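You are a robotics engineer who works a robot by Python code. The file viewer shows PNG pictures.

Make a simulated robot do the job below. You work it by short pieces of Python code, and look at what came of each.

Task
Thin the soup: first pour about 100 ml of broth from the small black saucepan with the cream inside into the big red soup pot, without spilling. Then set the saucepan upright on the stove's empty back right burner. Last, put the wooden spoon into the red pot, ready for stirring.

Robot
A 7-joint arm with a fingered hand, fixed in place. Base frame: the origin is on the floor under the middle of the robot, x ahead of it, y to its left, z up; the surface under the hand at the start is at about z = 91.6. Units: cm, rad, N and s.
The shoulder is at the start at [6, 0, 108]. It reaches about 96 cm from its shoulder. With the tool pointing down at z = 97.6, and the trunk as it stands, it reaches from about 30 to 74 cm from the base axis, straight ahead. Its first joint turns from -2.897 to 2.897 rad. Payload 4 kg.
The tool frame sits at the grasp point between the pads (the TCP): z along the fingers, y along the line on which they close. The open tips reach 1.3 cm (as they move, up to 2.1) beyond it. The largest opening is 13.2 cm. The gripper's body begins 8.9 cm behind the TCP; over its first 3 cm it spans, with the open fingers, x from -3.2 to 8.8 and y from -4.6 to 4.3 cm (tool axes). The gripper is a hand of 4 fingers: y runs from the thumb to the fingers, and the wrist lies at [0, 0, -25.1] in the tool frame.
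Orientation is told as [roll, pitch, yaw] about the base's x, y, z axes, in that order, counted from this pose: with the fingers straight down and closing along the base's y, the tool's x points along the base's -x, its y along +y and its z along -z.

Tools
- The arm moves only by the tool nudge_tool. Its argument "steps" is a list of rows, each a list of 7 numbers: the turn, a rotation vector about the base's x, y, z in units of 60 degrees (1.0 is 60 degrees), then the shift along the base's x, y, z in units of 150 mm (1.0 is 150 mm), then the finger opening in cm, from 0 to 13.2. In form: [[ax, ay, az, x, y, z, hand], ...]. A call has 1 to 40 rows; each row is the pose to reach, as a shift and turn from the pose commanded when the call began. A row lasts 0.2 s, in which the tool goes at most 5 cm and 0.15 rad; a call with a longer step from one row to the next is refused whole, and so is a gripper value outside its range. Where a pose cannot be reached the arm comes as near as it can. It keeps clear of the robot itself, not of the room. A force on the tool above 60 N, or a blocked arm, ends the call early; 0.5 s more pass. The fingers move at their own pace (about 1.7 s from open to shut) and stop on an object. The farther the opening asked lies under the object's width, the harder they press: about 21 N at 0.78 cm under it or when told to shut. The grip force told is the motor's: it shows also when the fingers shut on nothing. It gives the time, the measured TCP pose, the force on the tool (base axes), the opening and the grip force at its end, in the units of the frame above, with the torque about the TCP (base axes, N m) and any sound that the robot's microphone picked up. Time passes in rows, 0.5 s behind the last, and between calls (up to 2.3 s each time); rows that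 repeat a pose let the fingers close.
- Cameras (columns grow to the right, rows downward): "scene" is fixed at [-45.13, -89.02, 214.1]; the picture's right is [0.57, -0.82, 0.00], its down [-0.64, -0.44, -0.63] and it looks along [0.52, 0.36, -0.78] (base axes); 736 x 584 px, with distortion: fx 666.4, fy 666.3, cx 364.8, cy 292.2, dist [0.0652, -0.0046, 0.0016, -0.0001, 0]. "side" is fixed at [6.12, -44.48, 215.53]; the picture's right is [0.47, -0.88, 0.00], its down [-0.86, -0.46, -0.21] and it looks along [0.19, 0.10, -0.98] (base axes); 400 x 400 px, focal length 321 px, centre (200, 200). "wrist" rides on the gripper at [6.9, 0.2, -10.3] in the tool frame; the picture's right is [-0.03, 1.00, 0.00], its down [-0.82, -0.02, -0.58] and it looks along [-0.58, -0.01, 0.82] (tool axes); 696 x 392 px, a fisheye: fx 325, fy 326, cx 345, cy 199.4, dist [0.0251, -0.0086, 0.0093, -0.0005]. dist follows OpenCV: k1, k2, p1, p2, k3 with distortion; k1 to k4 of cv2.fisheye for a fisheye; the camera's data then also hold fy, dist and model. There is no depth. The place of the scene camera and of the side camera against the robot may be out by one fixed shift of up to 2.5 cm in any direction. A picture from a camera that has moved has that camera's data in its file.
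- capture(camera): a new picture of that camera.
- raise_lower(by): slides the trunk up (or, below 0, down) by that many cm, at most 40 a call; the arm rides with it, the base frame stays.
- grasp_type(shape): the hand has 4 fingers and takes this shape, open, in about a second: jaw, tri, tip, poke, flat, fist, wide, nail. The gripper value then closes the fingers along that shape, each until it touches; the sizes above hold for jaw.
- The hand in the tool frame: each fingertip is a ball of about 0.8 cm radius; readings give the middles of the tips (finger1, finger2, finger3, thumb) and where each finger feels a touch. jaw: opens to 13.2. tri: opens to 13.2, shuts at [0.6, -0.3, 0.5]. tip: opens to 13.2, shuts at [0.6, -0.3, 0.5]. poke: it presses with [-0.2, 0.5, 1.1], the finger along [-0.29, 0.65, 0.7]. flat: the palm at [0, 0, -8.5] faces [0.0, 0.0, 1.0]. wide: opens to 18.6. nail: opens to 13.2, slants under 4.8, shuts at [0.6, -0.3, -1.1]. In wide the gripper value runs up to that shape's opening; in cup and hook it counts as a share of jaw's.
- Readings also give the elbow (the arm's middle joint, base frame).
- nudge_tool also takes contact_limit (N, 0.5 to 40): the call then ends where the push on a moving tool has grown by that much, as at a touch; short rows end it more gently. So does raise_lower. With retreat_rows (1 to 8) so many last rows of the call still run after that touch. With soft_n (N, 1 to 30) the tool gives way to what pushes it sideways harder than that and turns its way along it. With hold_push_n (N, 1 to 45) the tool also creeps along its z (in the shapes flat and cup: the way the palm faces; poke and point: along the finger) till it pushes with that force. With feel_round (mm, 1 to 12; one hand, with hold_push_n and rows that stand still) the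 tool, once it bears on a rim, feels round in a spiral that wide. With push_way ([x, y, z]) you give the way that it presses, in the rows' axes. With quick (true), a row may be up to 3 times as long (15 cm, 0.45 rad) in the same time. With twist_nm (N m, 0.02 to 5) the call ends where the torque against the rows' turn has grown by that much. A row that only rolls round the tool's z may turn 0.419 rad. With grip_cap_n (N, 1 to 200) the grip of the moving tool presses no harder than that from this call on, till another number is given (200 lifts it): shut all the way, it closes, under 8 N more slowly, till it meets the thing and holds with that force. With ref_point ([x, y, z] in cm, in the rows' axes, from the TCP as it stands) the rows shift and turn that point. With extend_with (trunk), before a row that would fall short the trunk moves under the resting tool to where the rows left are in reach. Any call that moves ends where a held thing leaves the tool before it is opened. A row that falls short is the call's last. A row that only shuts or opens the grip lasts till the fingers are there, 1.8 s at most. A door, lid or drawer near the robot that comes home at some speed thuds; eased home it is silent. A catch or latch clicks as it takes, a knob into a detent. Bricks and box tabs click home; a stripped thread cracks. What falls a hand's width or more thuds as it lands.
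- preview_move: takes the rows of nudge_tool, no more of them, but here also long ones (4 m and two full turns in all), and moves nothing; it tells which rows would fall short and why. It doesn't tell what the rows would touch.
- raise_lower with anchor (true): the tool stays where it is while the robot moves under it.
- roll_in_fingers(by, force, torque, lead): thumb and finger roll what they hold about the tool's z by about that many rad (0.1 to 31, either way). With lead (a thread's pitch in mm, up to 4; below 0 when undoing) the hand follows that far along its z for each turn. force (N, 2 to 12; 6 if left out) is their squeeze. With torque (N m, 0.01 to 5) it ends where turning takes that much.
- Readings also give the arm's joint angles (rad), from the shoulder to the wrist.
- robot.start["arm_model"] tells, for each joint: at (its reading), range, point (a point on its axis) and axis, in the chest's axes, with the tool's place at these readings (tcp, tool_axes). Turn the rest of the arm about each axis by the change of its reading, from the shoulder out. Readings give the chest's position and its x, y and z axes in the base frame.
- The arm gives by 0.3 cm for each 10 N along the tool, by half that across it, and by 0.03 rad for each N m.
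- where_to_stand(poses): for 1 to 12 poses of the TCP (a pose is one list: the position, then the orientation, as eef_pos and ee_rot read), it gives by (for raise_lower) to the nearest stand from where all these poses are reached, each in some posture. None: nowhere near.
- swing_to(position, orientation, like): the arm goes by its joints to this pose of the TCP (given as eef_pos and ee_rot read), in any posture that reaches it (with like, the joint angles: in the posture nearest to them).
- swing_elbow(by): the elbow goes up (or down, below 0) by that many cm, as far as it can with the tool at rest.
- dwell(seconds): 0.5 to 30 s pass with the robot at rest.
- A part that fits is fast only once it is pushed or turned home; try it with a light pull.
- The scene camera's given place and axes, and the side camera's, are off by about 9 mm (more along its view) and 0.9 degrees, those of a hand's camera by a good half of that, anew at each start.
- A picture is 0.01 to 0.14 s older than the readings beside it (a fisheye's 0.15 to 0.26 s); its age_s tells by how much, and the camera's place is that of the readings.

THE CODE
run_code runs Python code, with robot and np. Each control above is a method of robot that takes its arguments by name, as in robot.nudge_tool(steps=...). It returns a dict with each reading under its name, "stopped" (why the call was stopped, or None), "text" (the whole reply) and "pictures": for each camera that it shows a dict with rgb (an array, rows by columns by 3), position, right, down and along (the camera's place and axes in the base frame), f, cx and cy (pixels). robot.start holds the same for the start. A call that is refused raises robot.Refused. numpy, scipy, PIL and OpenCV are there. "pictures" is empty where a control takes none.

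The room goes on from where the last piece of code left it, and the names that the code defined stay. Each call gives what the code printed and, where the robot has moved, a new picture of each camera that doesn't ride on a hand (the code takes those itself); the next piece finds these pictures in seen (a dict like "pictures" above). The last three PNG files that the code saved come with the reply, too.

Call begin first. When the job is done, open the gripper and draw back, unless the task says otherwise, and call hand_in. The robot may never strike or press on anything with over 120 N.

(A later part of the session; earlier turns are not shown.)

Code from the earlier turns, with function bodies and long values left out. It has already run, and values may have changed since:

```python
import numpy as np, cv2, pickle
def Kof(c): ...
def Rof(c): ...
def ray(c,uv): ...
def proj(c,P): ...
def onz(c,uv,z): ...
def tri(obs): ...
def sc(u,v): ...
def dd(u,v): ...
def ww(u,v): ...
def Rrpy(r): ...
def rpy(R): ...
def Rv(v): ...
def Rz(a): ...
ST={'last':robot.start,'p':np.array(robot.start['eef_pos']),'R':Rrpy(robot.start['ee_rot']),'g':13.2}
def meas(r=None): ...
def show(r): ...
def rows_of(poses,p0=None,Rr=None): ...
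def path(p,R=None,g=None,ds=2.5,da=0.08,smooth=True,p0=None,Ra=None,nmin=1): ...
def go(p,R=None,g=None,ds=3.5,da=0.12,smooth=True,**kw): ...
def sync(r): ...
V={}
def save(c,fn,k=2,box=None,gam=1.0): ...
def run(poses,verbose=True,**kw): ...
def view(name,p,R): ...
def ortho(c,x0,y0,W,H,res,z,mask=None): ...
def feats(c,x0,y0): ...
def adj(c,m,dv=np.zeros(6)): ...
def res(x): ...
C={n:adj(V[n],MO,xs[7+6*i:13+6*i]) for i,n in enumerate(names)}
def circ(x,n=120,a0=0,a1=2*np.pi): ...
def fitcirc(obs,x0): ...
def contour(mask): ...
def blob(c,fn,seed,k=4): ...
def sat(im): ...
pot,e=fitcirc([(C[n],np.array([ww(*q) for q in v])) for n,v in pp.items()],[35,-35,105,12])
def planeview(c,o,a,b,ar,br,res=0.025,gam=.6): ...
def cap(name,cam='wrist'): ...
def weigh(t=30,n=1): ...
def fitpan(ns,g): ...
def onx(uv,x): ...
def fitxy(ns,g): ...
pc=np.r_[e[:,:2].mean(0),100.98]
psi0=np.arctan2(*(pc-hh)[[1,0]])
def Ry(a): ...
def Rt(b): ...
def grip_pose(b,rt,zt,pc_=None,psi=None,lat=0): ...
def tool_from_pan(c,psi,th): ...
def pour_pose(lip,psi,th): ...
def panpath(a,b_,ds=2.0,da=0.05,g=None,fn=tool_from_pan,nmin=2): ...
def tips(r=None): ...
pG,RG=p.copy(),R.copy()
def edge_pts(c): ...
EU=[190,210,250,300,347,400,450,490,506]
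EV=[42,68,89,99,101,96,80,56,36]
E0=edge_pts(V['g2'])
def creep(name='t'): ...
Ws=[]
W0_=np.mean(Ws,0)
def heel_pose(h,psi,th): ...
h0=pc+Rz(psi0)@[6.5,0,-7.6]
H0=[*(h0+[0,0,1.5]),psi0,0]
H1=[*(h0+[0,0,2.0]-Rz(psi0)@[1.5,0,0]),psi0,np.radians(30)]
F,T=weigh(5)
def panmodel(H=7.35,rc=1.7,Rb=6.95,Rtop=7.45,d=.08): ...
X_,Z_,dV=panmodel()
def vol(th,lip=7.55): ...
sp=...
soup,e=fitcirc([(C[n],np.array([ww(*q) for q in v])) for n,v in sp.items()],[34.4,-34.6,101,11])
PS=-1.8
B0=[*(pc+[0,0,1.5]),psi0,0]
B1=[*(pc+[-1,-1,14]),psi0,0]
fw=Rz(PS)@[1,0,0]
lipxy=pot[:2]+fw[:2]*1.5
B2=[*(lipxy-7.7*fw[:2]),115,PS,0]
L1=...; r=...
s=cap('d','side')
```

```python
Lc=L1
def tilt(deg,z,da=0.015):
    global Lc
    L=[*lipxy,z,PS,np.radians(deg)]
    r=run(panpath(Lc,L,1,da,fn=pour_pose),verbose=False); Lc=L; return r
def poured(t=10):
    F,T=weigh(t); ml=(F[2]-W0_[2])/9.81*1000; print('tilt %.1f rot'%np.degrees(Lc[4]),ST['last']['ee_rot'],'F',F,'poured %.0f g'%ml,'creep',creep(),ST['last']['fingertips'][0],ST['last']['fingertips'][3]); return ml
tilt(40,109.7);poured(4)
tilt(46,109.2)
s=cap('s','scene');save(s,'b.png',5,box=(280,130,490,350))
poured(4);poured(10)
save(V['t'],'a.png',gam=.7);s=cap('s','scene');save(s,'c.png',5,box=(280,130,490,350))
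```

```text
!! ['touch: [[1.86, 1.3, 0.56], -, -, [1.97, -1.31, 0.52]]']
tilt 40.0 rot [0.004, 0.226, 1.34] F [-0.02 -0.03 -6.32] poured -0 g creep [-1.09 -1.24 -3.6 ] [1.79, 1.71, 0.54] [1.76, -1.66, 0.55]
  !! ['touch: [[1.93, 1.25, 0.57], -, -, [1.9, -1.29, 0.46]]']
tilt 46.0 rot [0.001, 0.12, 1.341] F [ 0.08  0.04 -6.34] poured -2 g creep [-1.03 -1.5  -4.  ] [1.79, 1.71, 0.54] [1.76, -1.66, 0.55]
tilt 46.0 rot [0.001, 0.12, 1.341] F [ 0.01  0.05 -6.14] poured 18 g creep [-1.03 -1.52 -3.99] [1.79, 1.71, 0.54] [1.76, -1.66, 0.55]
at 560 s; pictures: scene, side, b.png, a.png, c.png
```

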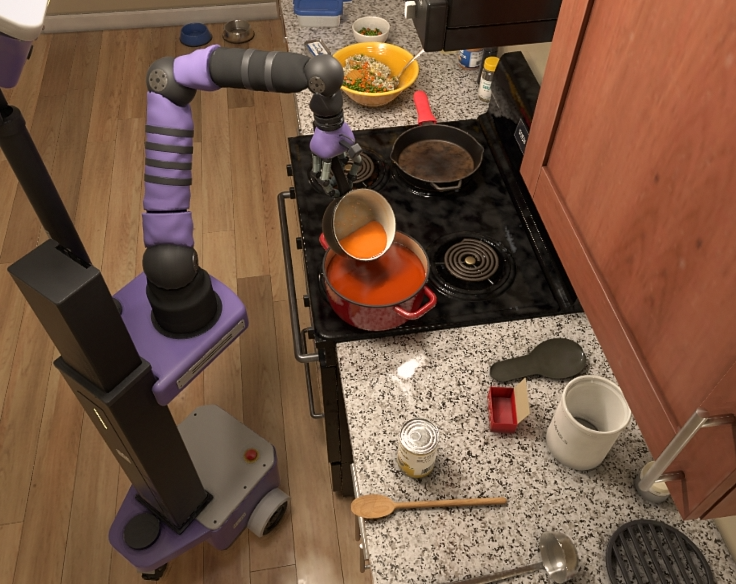

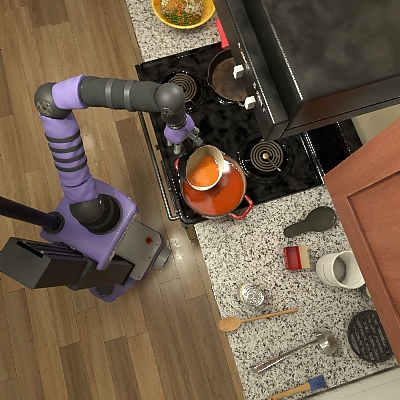

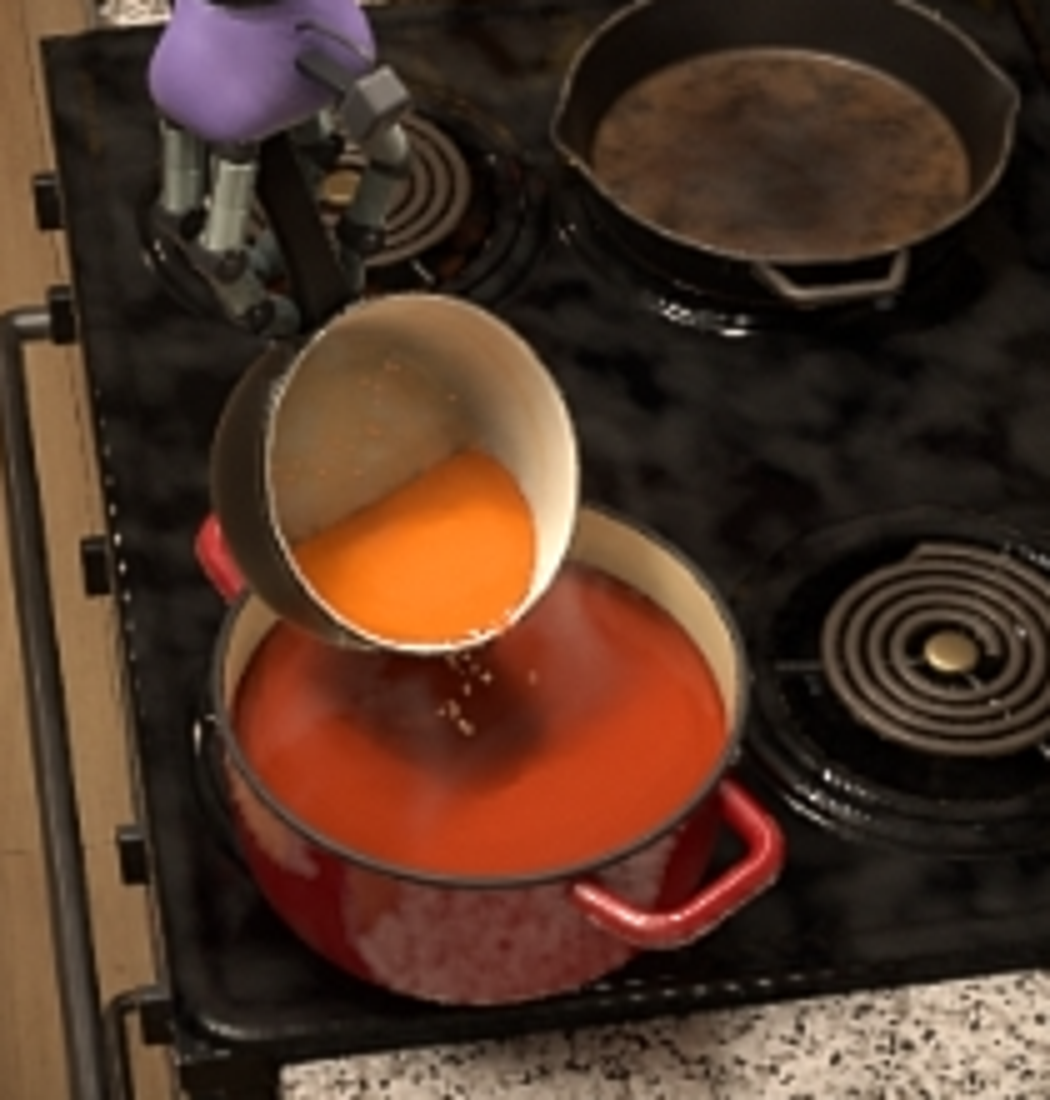

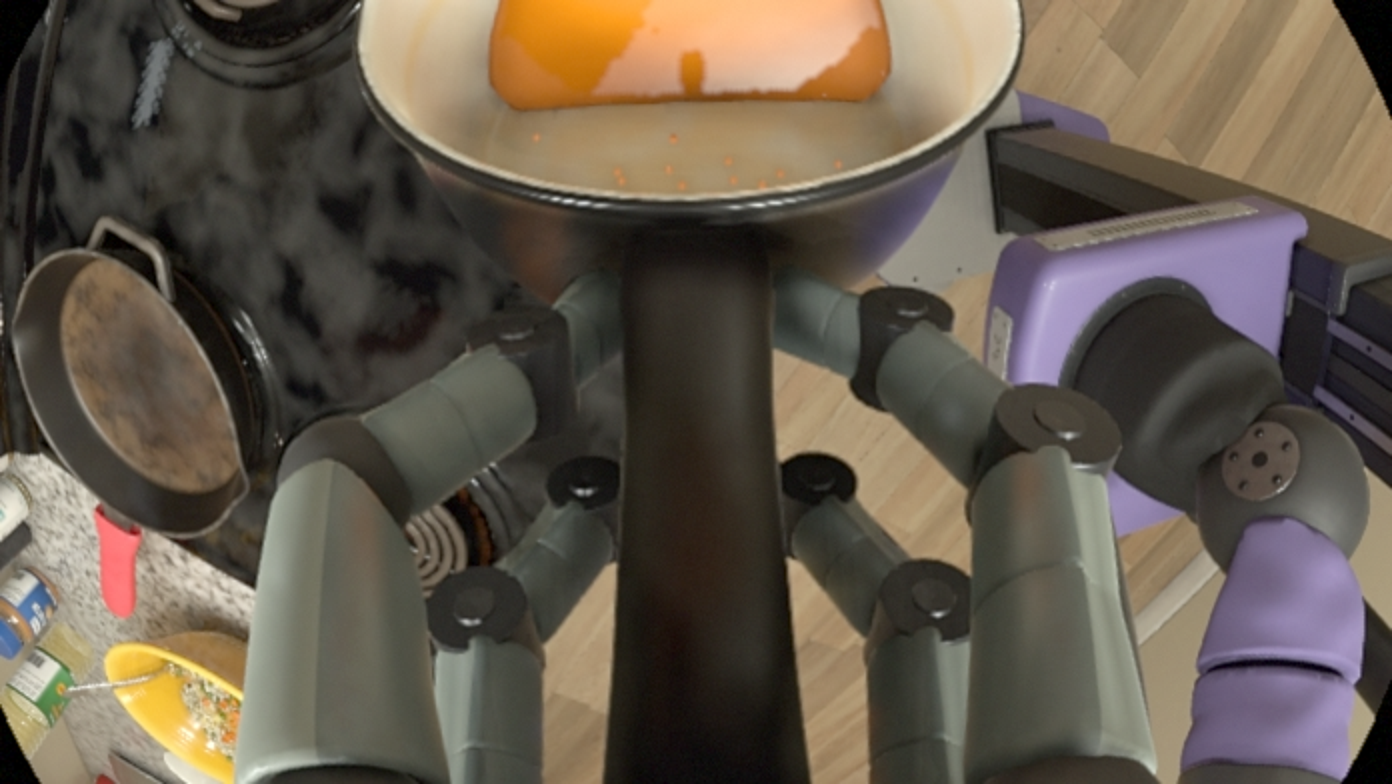

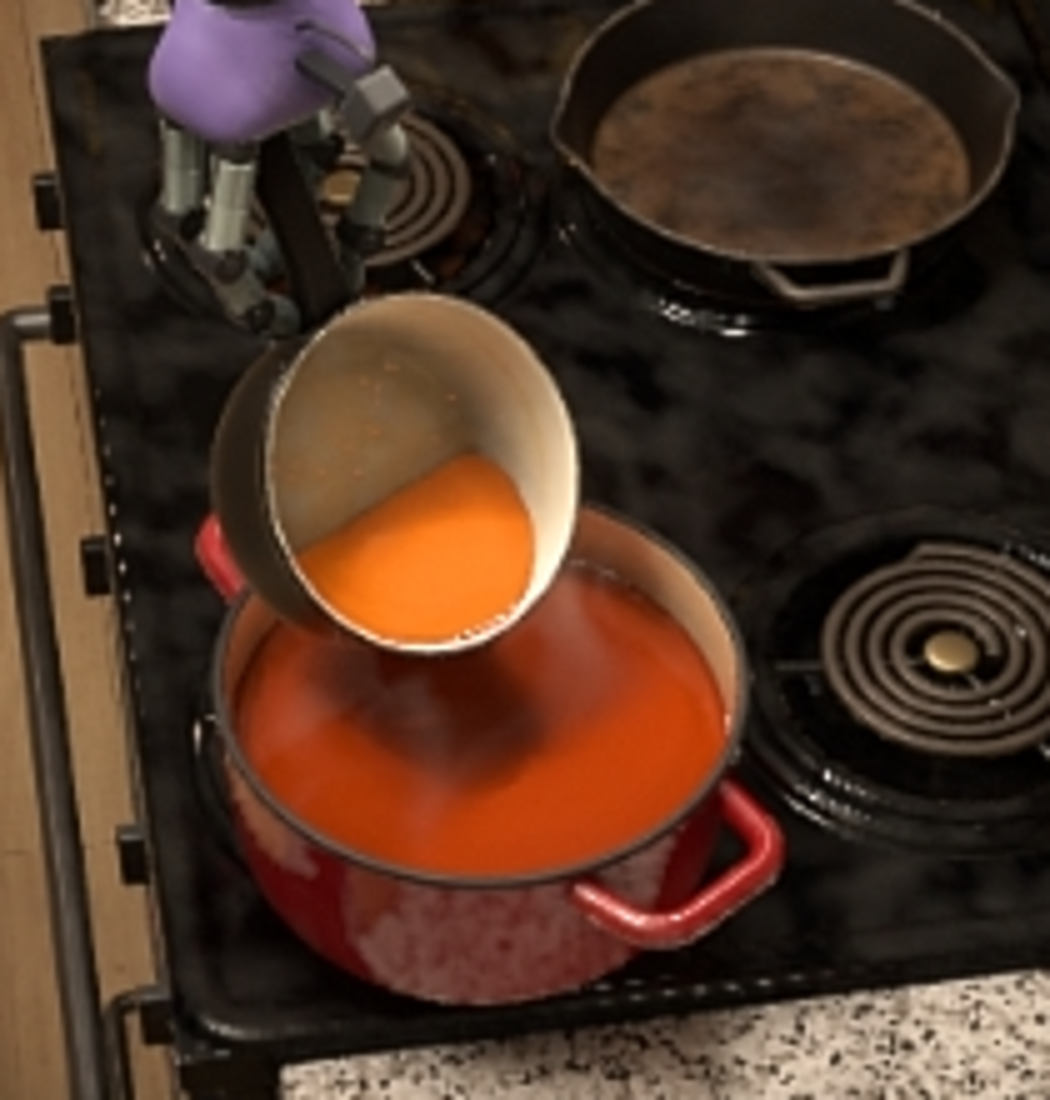

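```python
tilt(51,108.6)
s=cap('s','scene');save(s,'b.png',5,box=(280,130,490,350))
poured(6);poured(20)
save(V['t'],'a.png',gam=.7);s=cap('s','scene');save(s,'c.png',5,box=(280,130,490,350))
```

```text
!! ['touch: [[1.92, 1.25, 0.53], -, -, [1.91, -1.39, 0.48]]']
tilt 51.0 rot [0.001, 0.035, 1.341] F [-0.08  0.01 -5.91] poured 42 g creep [-1.22 -2.   -4.12] [1.79, 1.71, 0.54] [1.76, -1.66, 0.55]
tilt 51.0 rot [0.001, 0.035, 1.341] F [ 0.05  0.08 -5.7 ] poured 63 g creep [-1.22 -2.01 -4.14] [1.79, 1.71, 0.54] [1.76, -1.66, 0.55]
at 589 s; pictures: scene, side, b.png, a.png, c.png
```

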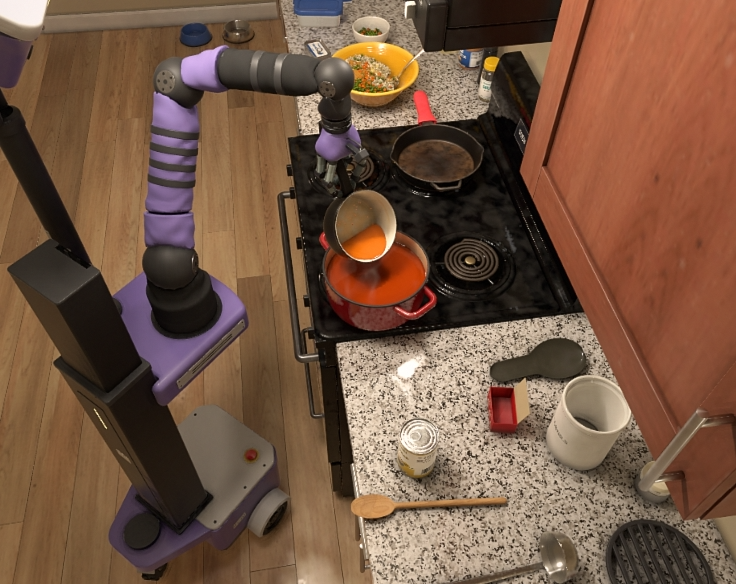

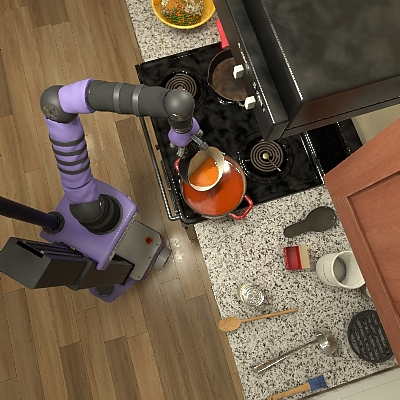

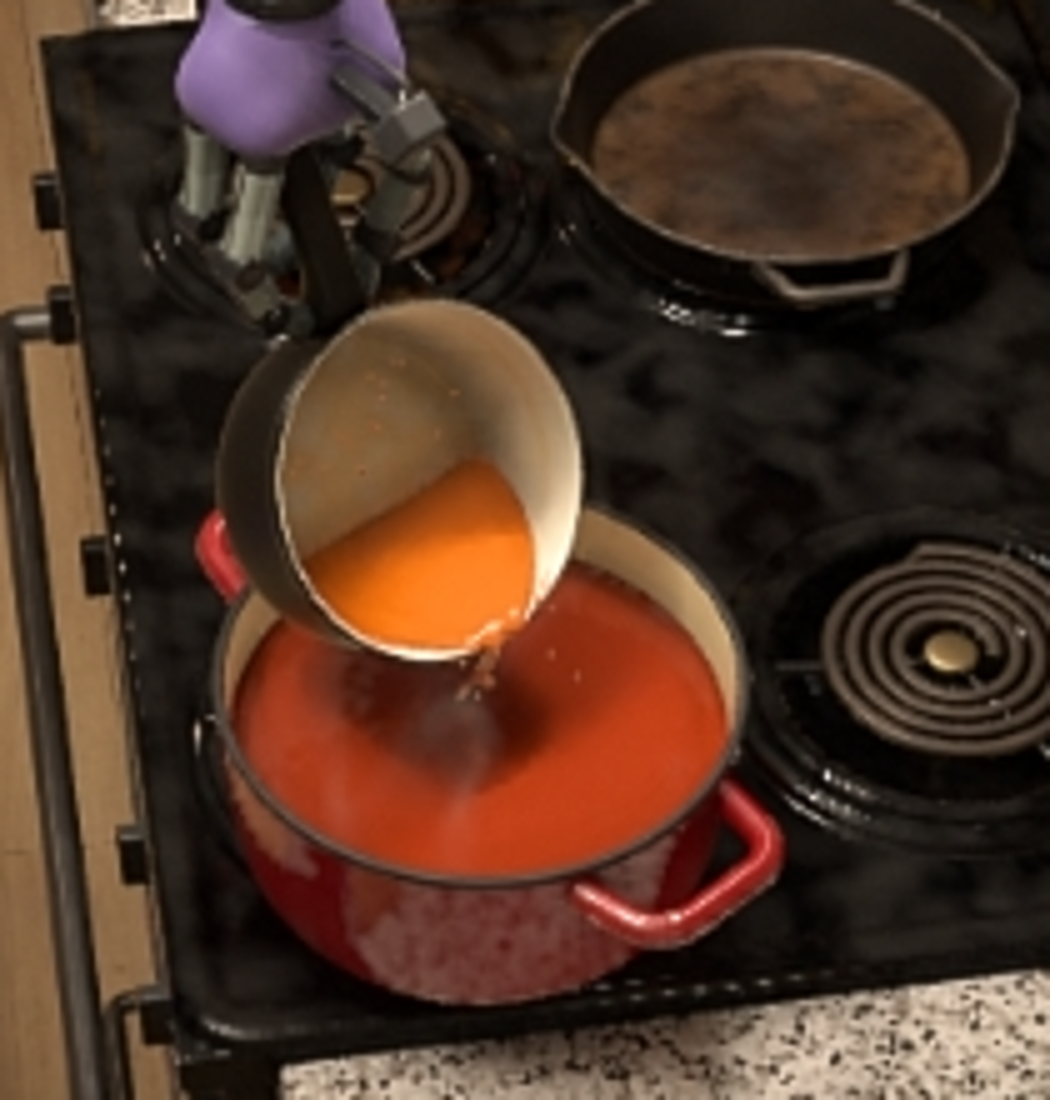

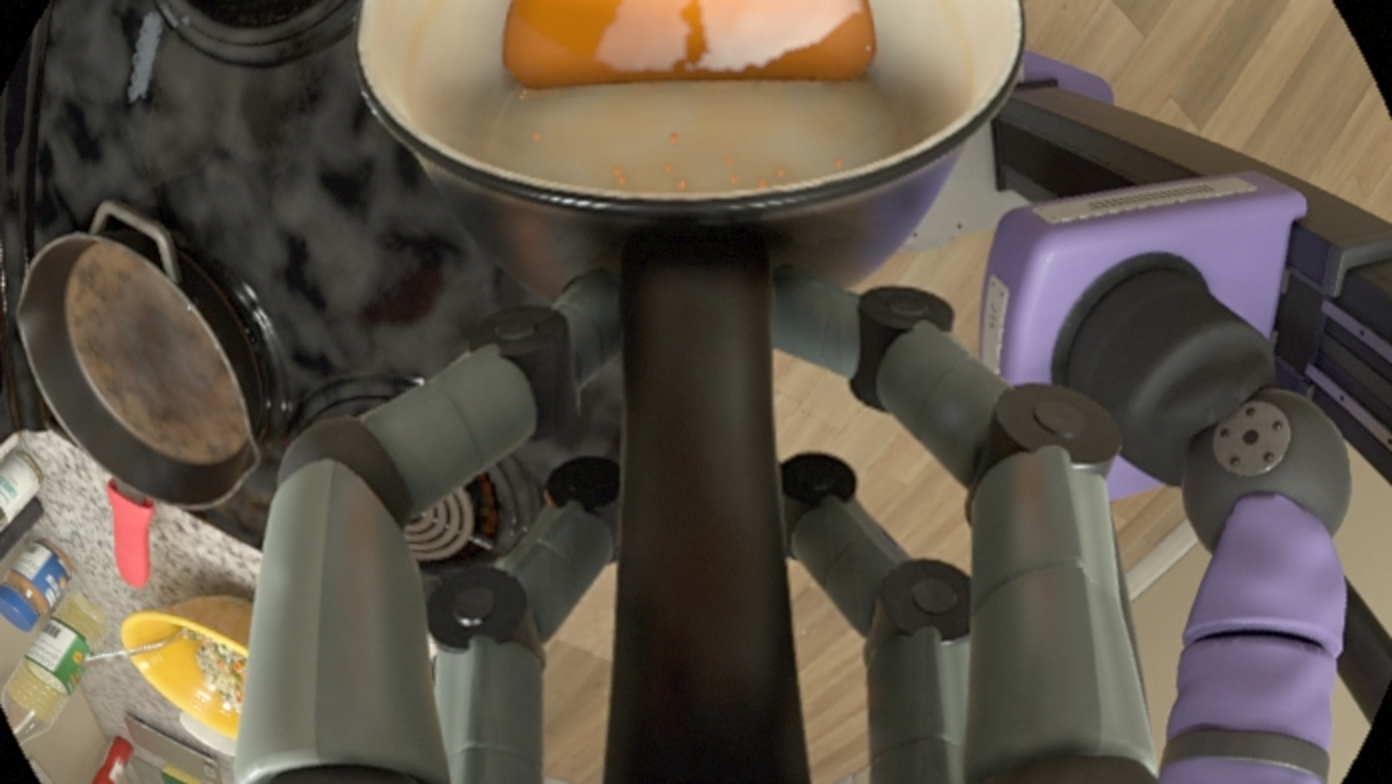

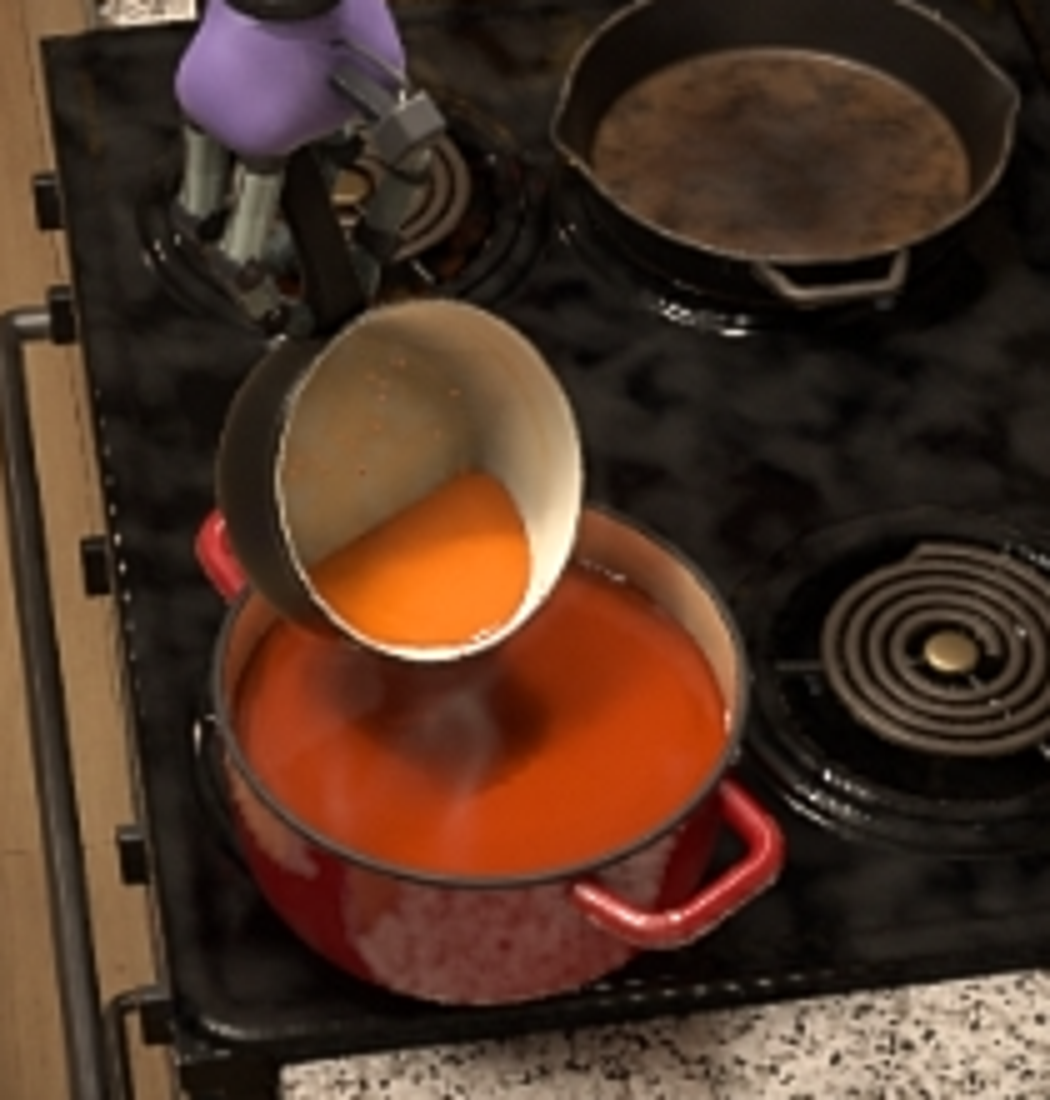

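```python
tilt(54.5,108.2,da=0.01)
s=cap('s','scene');save(s,'b.png',5,box=(280,130,490,350))
poured(15);poured(30);poured(30)
s=cap('s','scene');save(s,'c.png',5,box=(280,130,490,350))
```

```text
!! ['touch: [[1.85, 1.33, 0.5], -, -, [1.91, -1.28, 0.42]]']
tilt 54.5 rot [0.001, -0.03, 1.34] F [-0.04  0.02 -5.56] poured 77 g creep [-1.55 -2.28 -4.36] [1.79, 1.71, 0.54] [1.76, -1.66, 0.55]
tilt 54.5 rot [0.001, -0.03, 1.34] F [-0.03 -0.03 -5.59] poured 74 g creep [-6.41 -3.56 -1.68] [1.79, 1.71, 0.54] [1.92, -1.7, 0.47]
tilt 54.5 rot [0.001, -0.03, 1.34] F [ 0.05 -0.04 -5.59] poured 74 g creep [ 0.78 -1.51 -6.16] [1.79, 1.71, 0.54] [1.78, -1.74, 0.5]
at 668 s; pictures: scene, side, b.png, c.png
```

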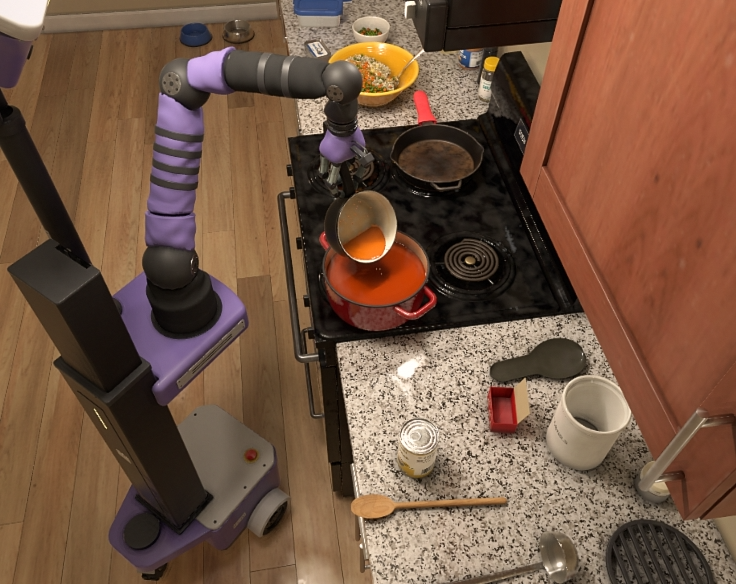

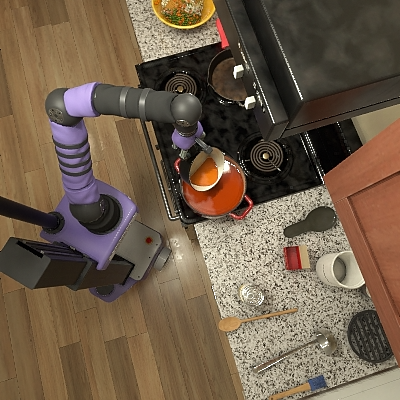

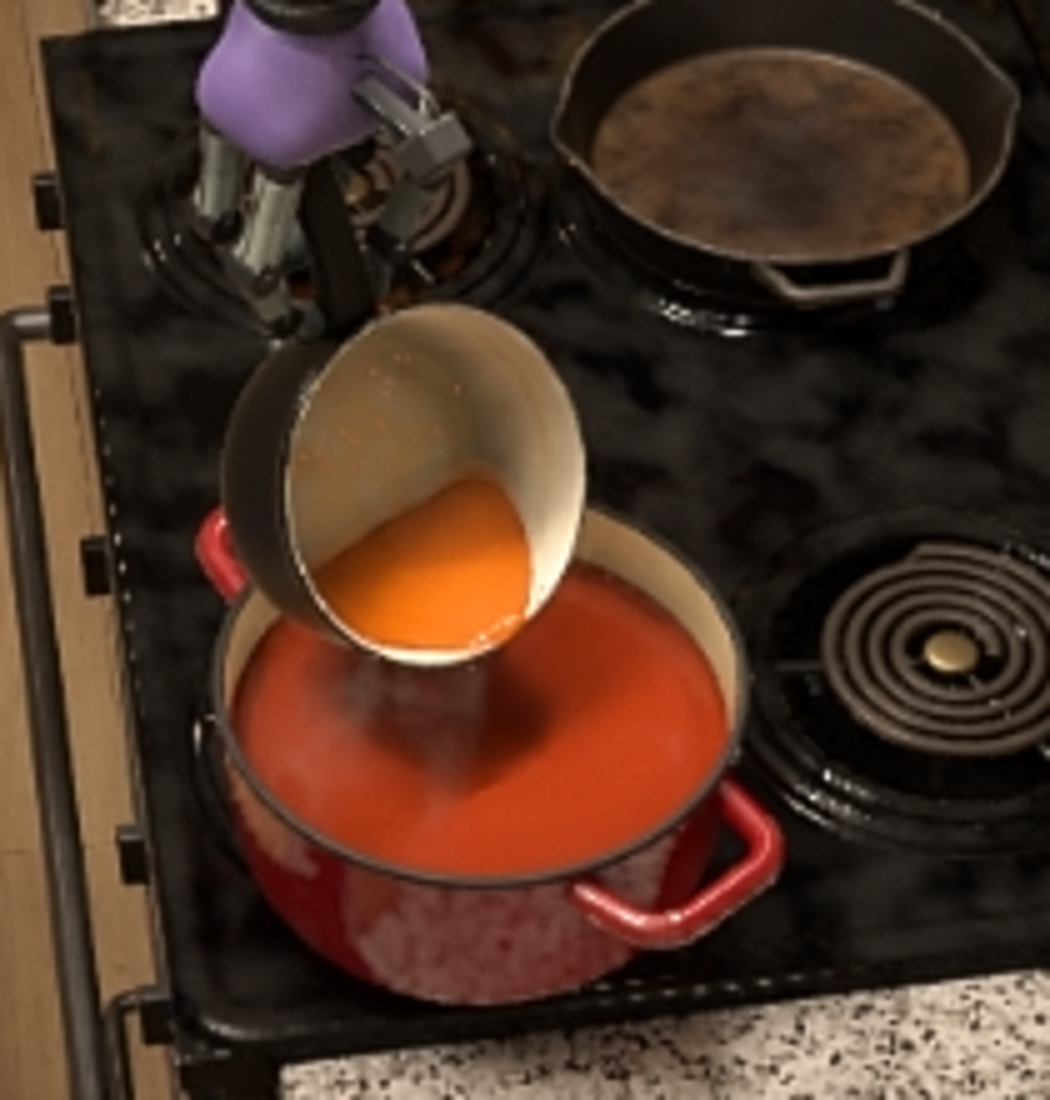

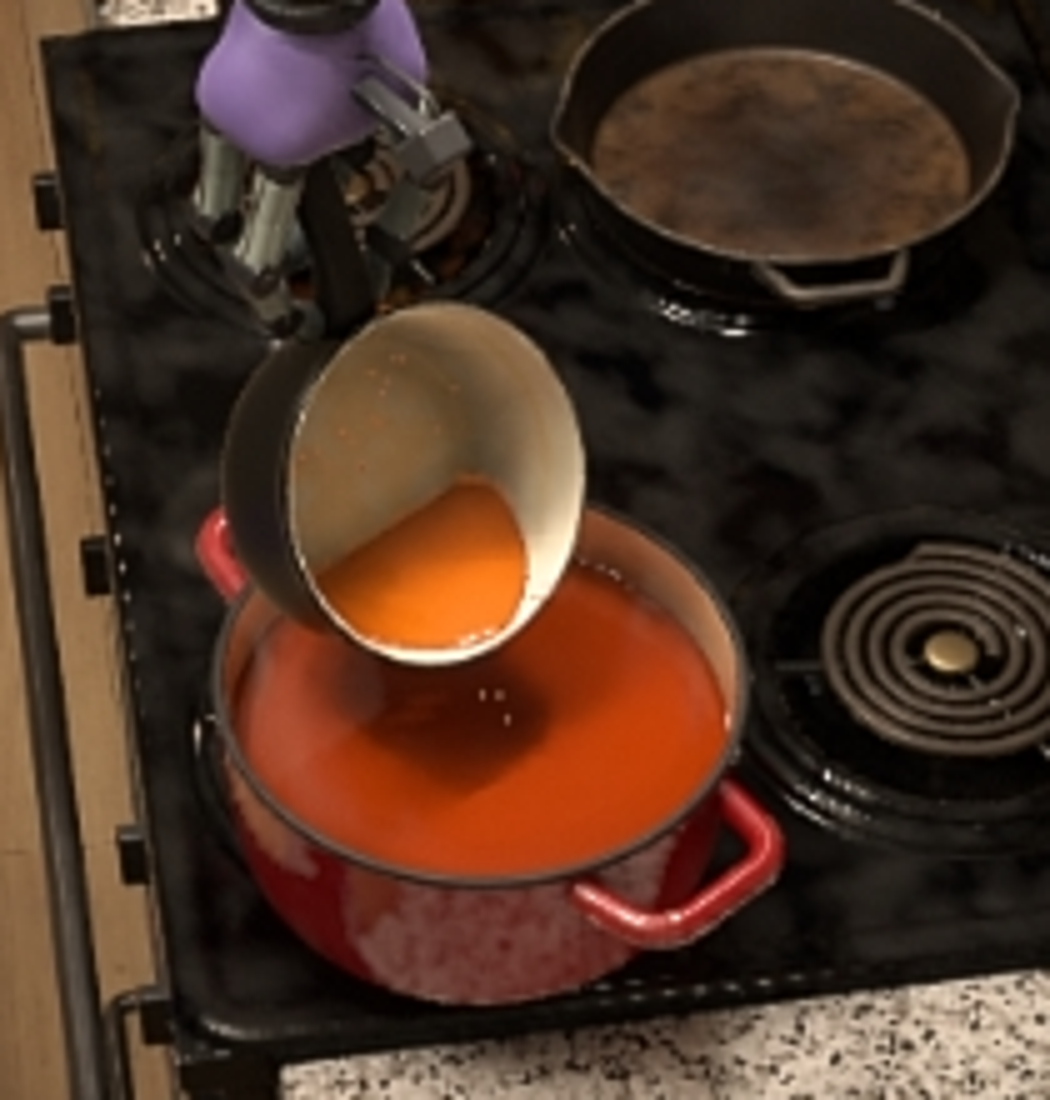

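```python
tilt(58,107.9,da=0.01)
s=cap('s','scene');save(s,'b.png',5,box=(280,130,490,350))
poured(10);poured(30)
s=cap('s','scene');save(s,'c.png',5,box=(280,130,490,350));save(V['t'],'a.png',gam=.7)
```

```text
!! ['touch: [[1.93, 1.22, 0.44], -, -, [1.92, -1.29, 0.57]]']
tilt 58.0 rot [-0.002, -0.092, 1.341] F [ 0.01 -0.07 -5.34] poured 100 g creep [-2.42 -2.64 -4.28] [1.79, 1.71, 0.54] [1.78, -1.74, 0.5]
tilt 58.0 rot [-0.002, -0.092, 1.341] F [-0.02  0.   -5.28] poured 106 g creep [-2.44 -2.67 -4.33] [1.79, 1.71, 0.54] [1.78, -1.74, 0.5]
at 711 s; pictures: scene, side, b.png, c.png, a.png
```

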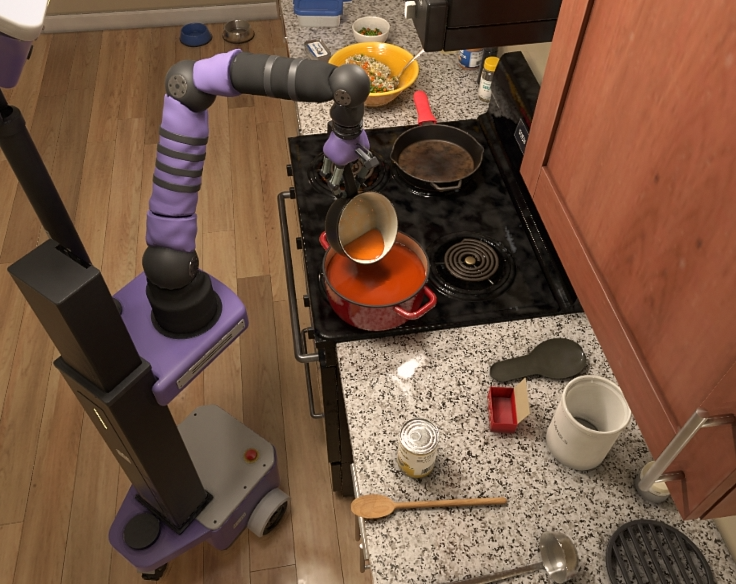

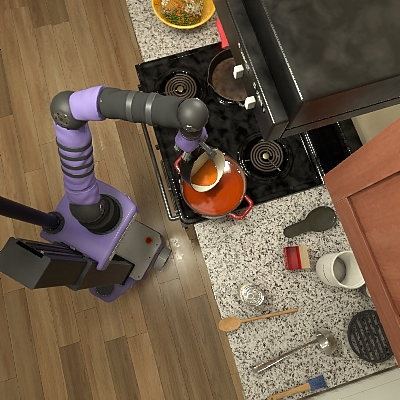

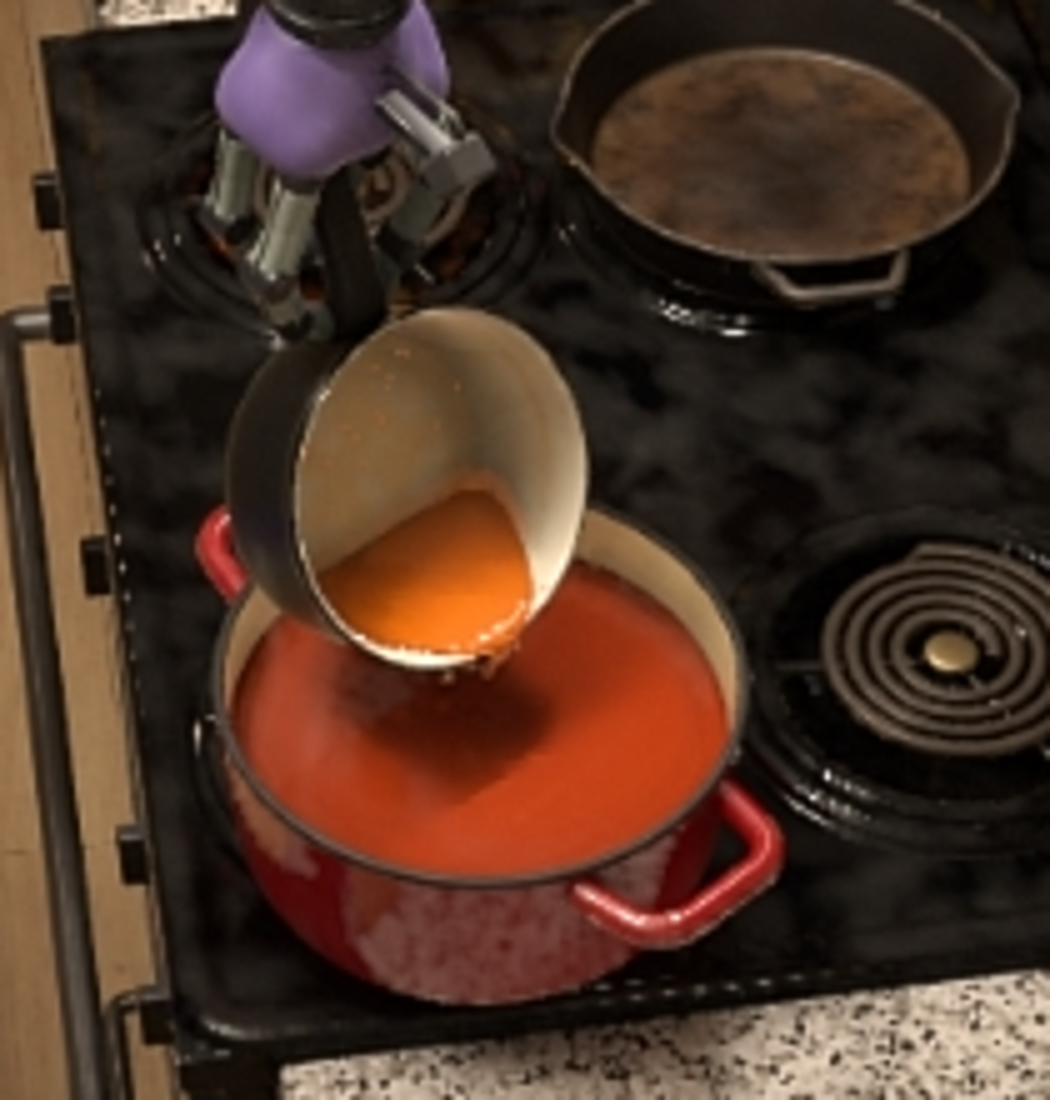

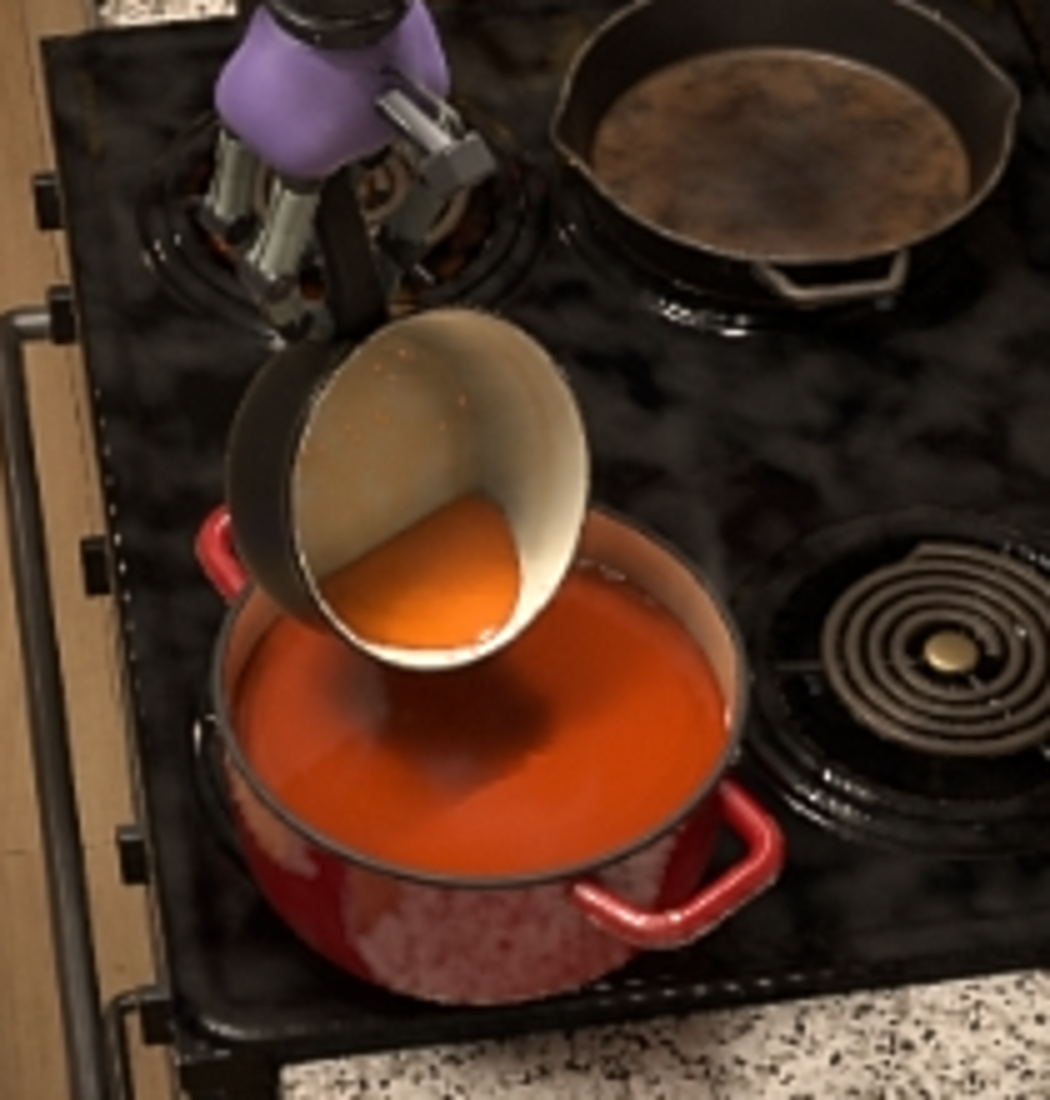

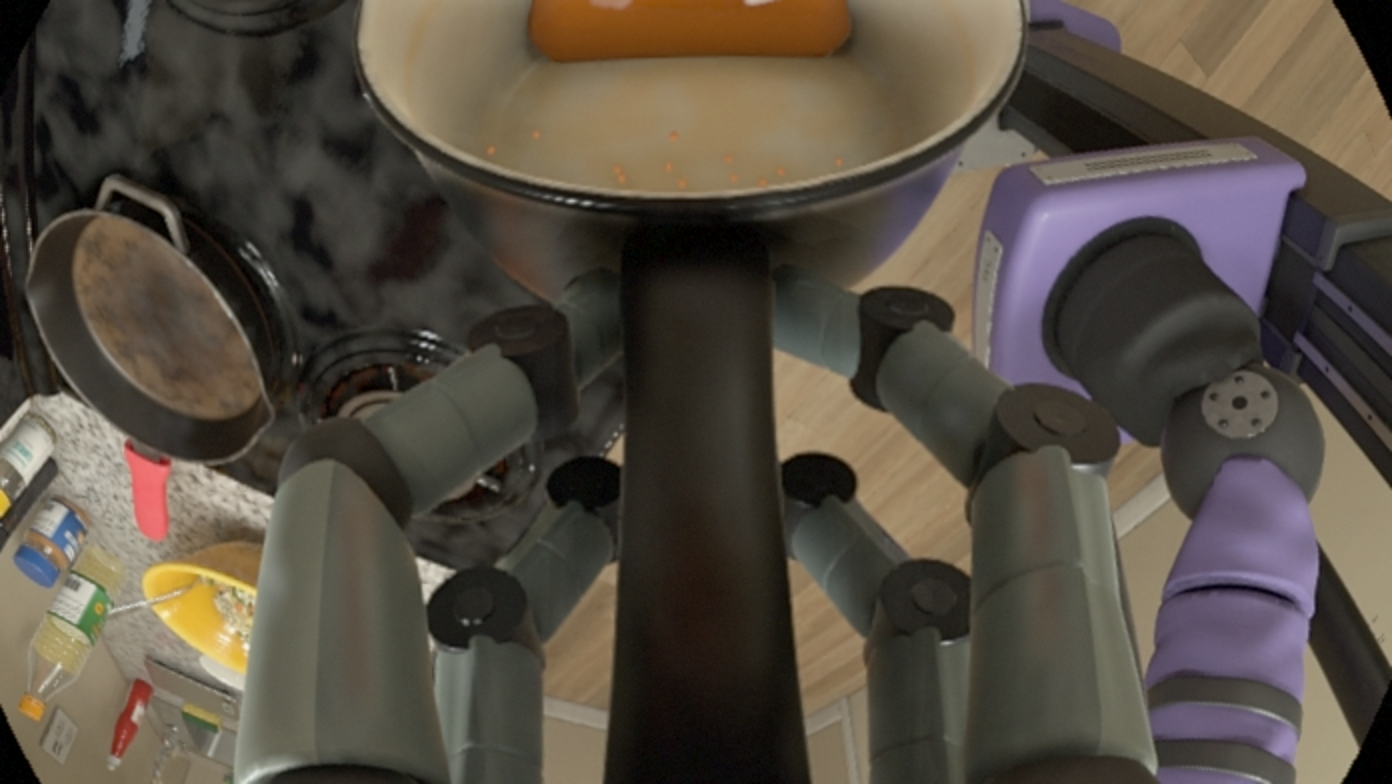

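```python
tilt(35,110.5,da=0.025)
m=[poured(30) for i in range(3)];print(np.mean(m))
tilt(0,115,da=0.03);poured(5)
save(V['t'],'a.png',gam=.7)
```

```text
!! ['touch: [[1.84, 1.25, 0.48], -, -, [1.92, -1.34, 0.46]]']
tilt 35.0 rot [0.002, 0.305, 1.343] F [ 0.03 -0.02 -5.34] poured 100 g creep [-1.9  -2.27 -4.19] [1.79, 1.71, 0.54] [1.78, -1.74, 0.5]
tilt 35.0 rot [0.002, 0.305, 1.343] F [ 0.03 -0.02 -5.28] poured 106 g creep [-1.99 -2.28 -4.26] [1.79, 1.71, 0.54] [1.78, -1.74, 0.5]
tilt 35.0 rot [0.002, 0.305, 1.343] F [ 0.   -0.03 -5.29] poured 105 g creep [-2.   -2.31 -4.28] [1.79, 1.71, 0.54] [1.78, -1.74, 0.5]
103.3809038396194
  !! ['touch: [[1.89, 1.33, 0.52], -, -, [1.96, -1.3, 0.5]]']
tilt 0.0 rot [0.008, 0.92, 1.347] F [-0.01  0.09 -5.24] poured 110 g creep [-3.43 -2.4  -2.83] [1.79, 1.71, 0.54] [1.93, -1.77, 0.5]
at 818 s; pictures: scene, side, a.png
```

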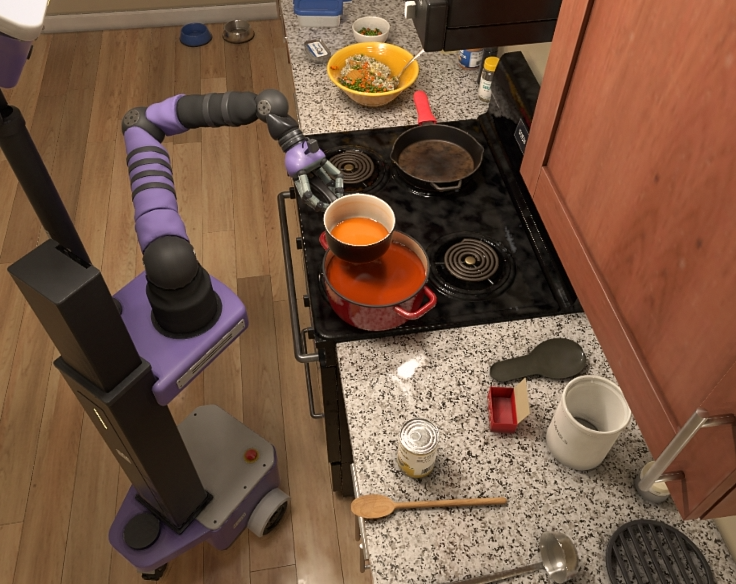

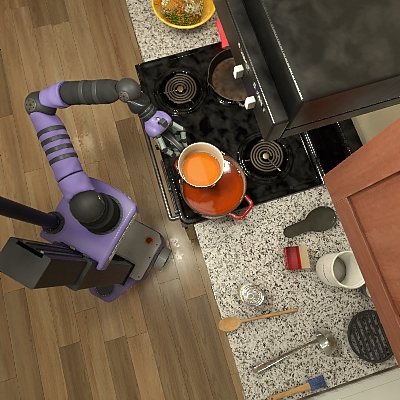

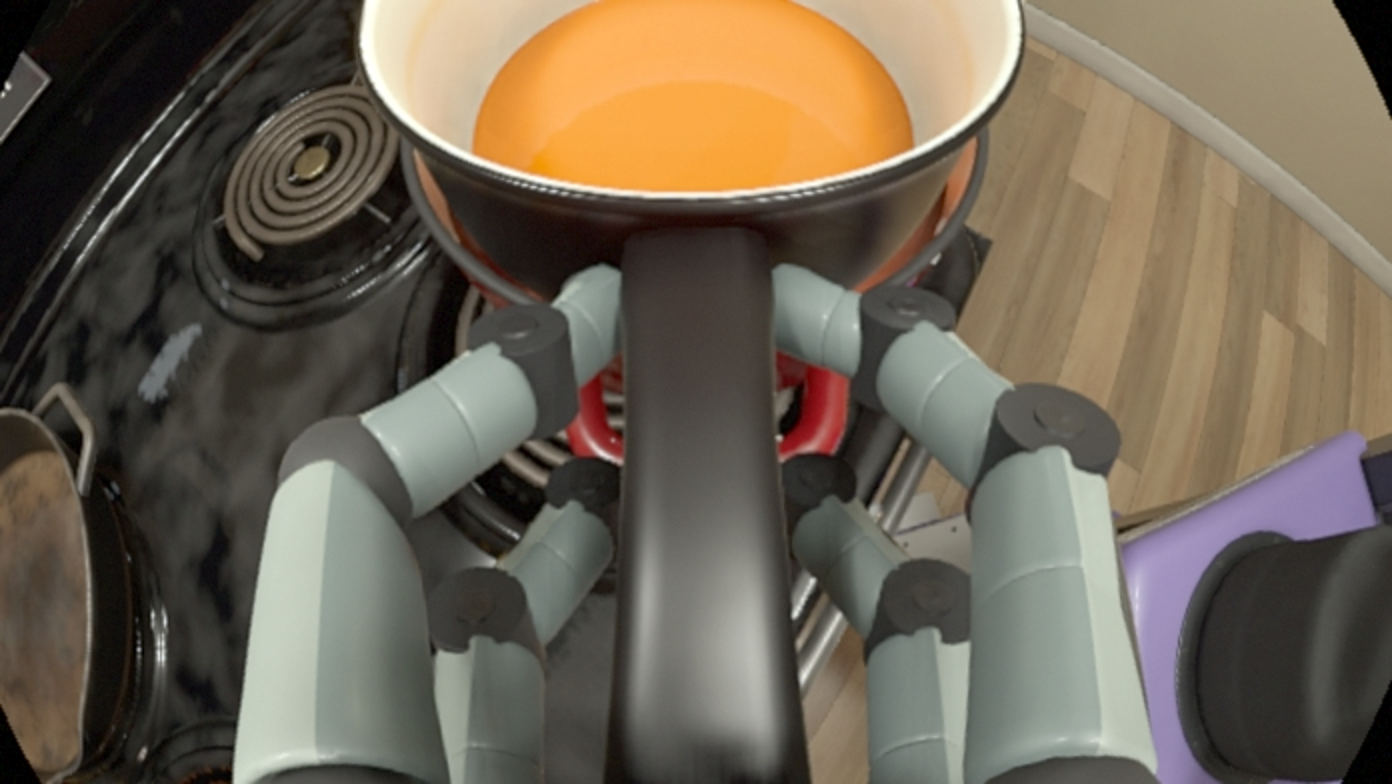

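```python
bur=np.array([57.56,-46.84]);PB=-1.57
B3=[*bur,115,PB,0];B4=[*bur,102.8,PB,0]
r=run(panpath(B2,B3,1.5,.04));print(creep())
s=cap('s','scene');save(s,'b.png',4,box=(300,130,560,350))
if not r.get('bad'):
    r=run(panpath(B3,B4,1.0,.04));print(weigh(2),creep())
save(V['t'],'a.png',gam=.7);s=cap('s','scene');save(s,'c.png',4,box=(300,130,560,350))
```

```text
!! ['touch: [[1.91, 1.3, 0.48], -, -, [1.92, -1.31, 0.53]]']
t 824.6 pos [57.57, -37.03, 111.53] rot [0.001, 0.917, 1.575] F [-0.2, 0.2, -5.4] T [0.44, 0.03, 0.01] w 1.35 gf 21.6 stop None
   q [-0.407, 1.232, -1.686, 1.457, 0.77, 0.915, 2.176] elb [39.53, 10.37, 120.63]
[-3.72 -2.52 -2.85]
  !! ['touch: [[1.86, 1.3, 0.52], -, -, [1.8, -1.28, 0.52]]']
t 829.1 pos [57.51, -37.03, 99.17] rot [0.001, 0.917, 1.575] F [0.3, 0.0, -4.6] T [0.4, 0.01, 0.02] w 1.35 gf 21.2 stop None
   q [-0.429, 1.37, -1.538, 1.587, 0.866, 0.728, 2.225] elb [40.55, 11.94, 115.2]
(array([-0.02,  0.12, -5.44]), array([ 0.41,  0.  , -0.01])) [-2.78 -2.31 -3.54]
at 831 s; pictures: scene, side, b.png, a.png, c.png
```

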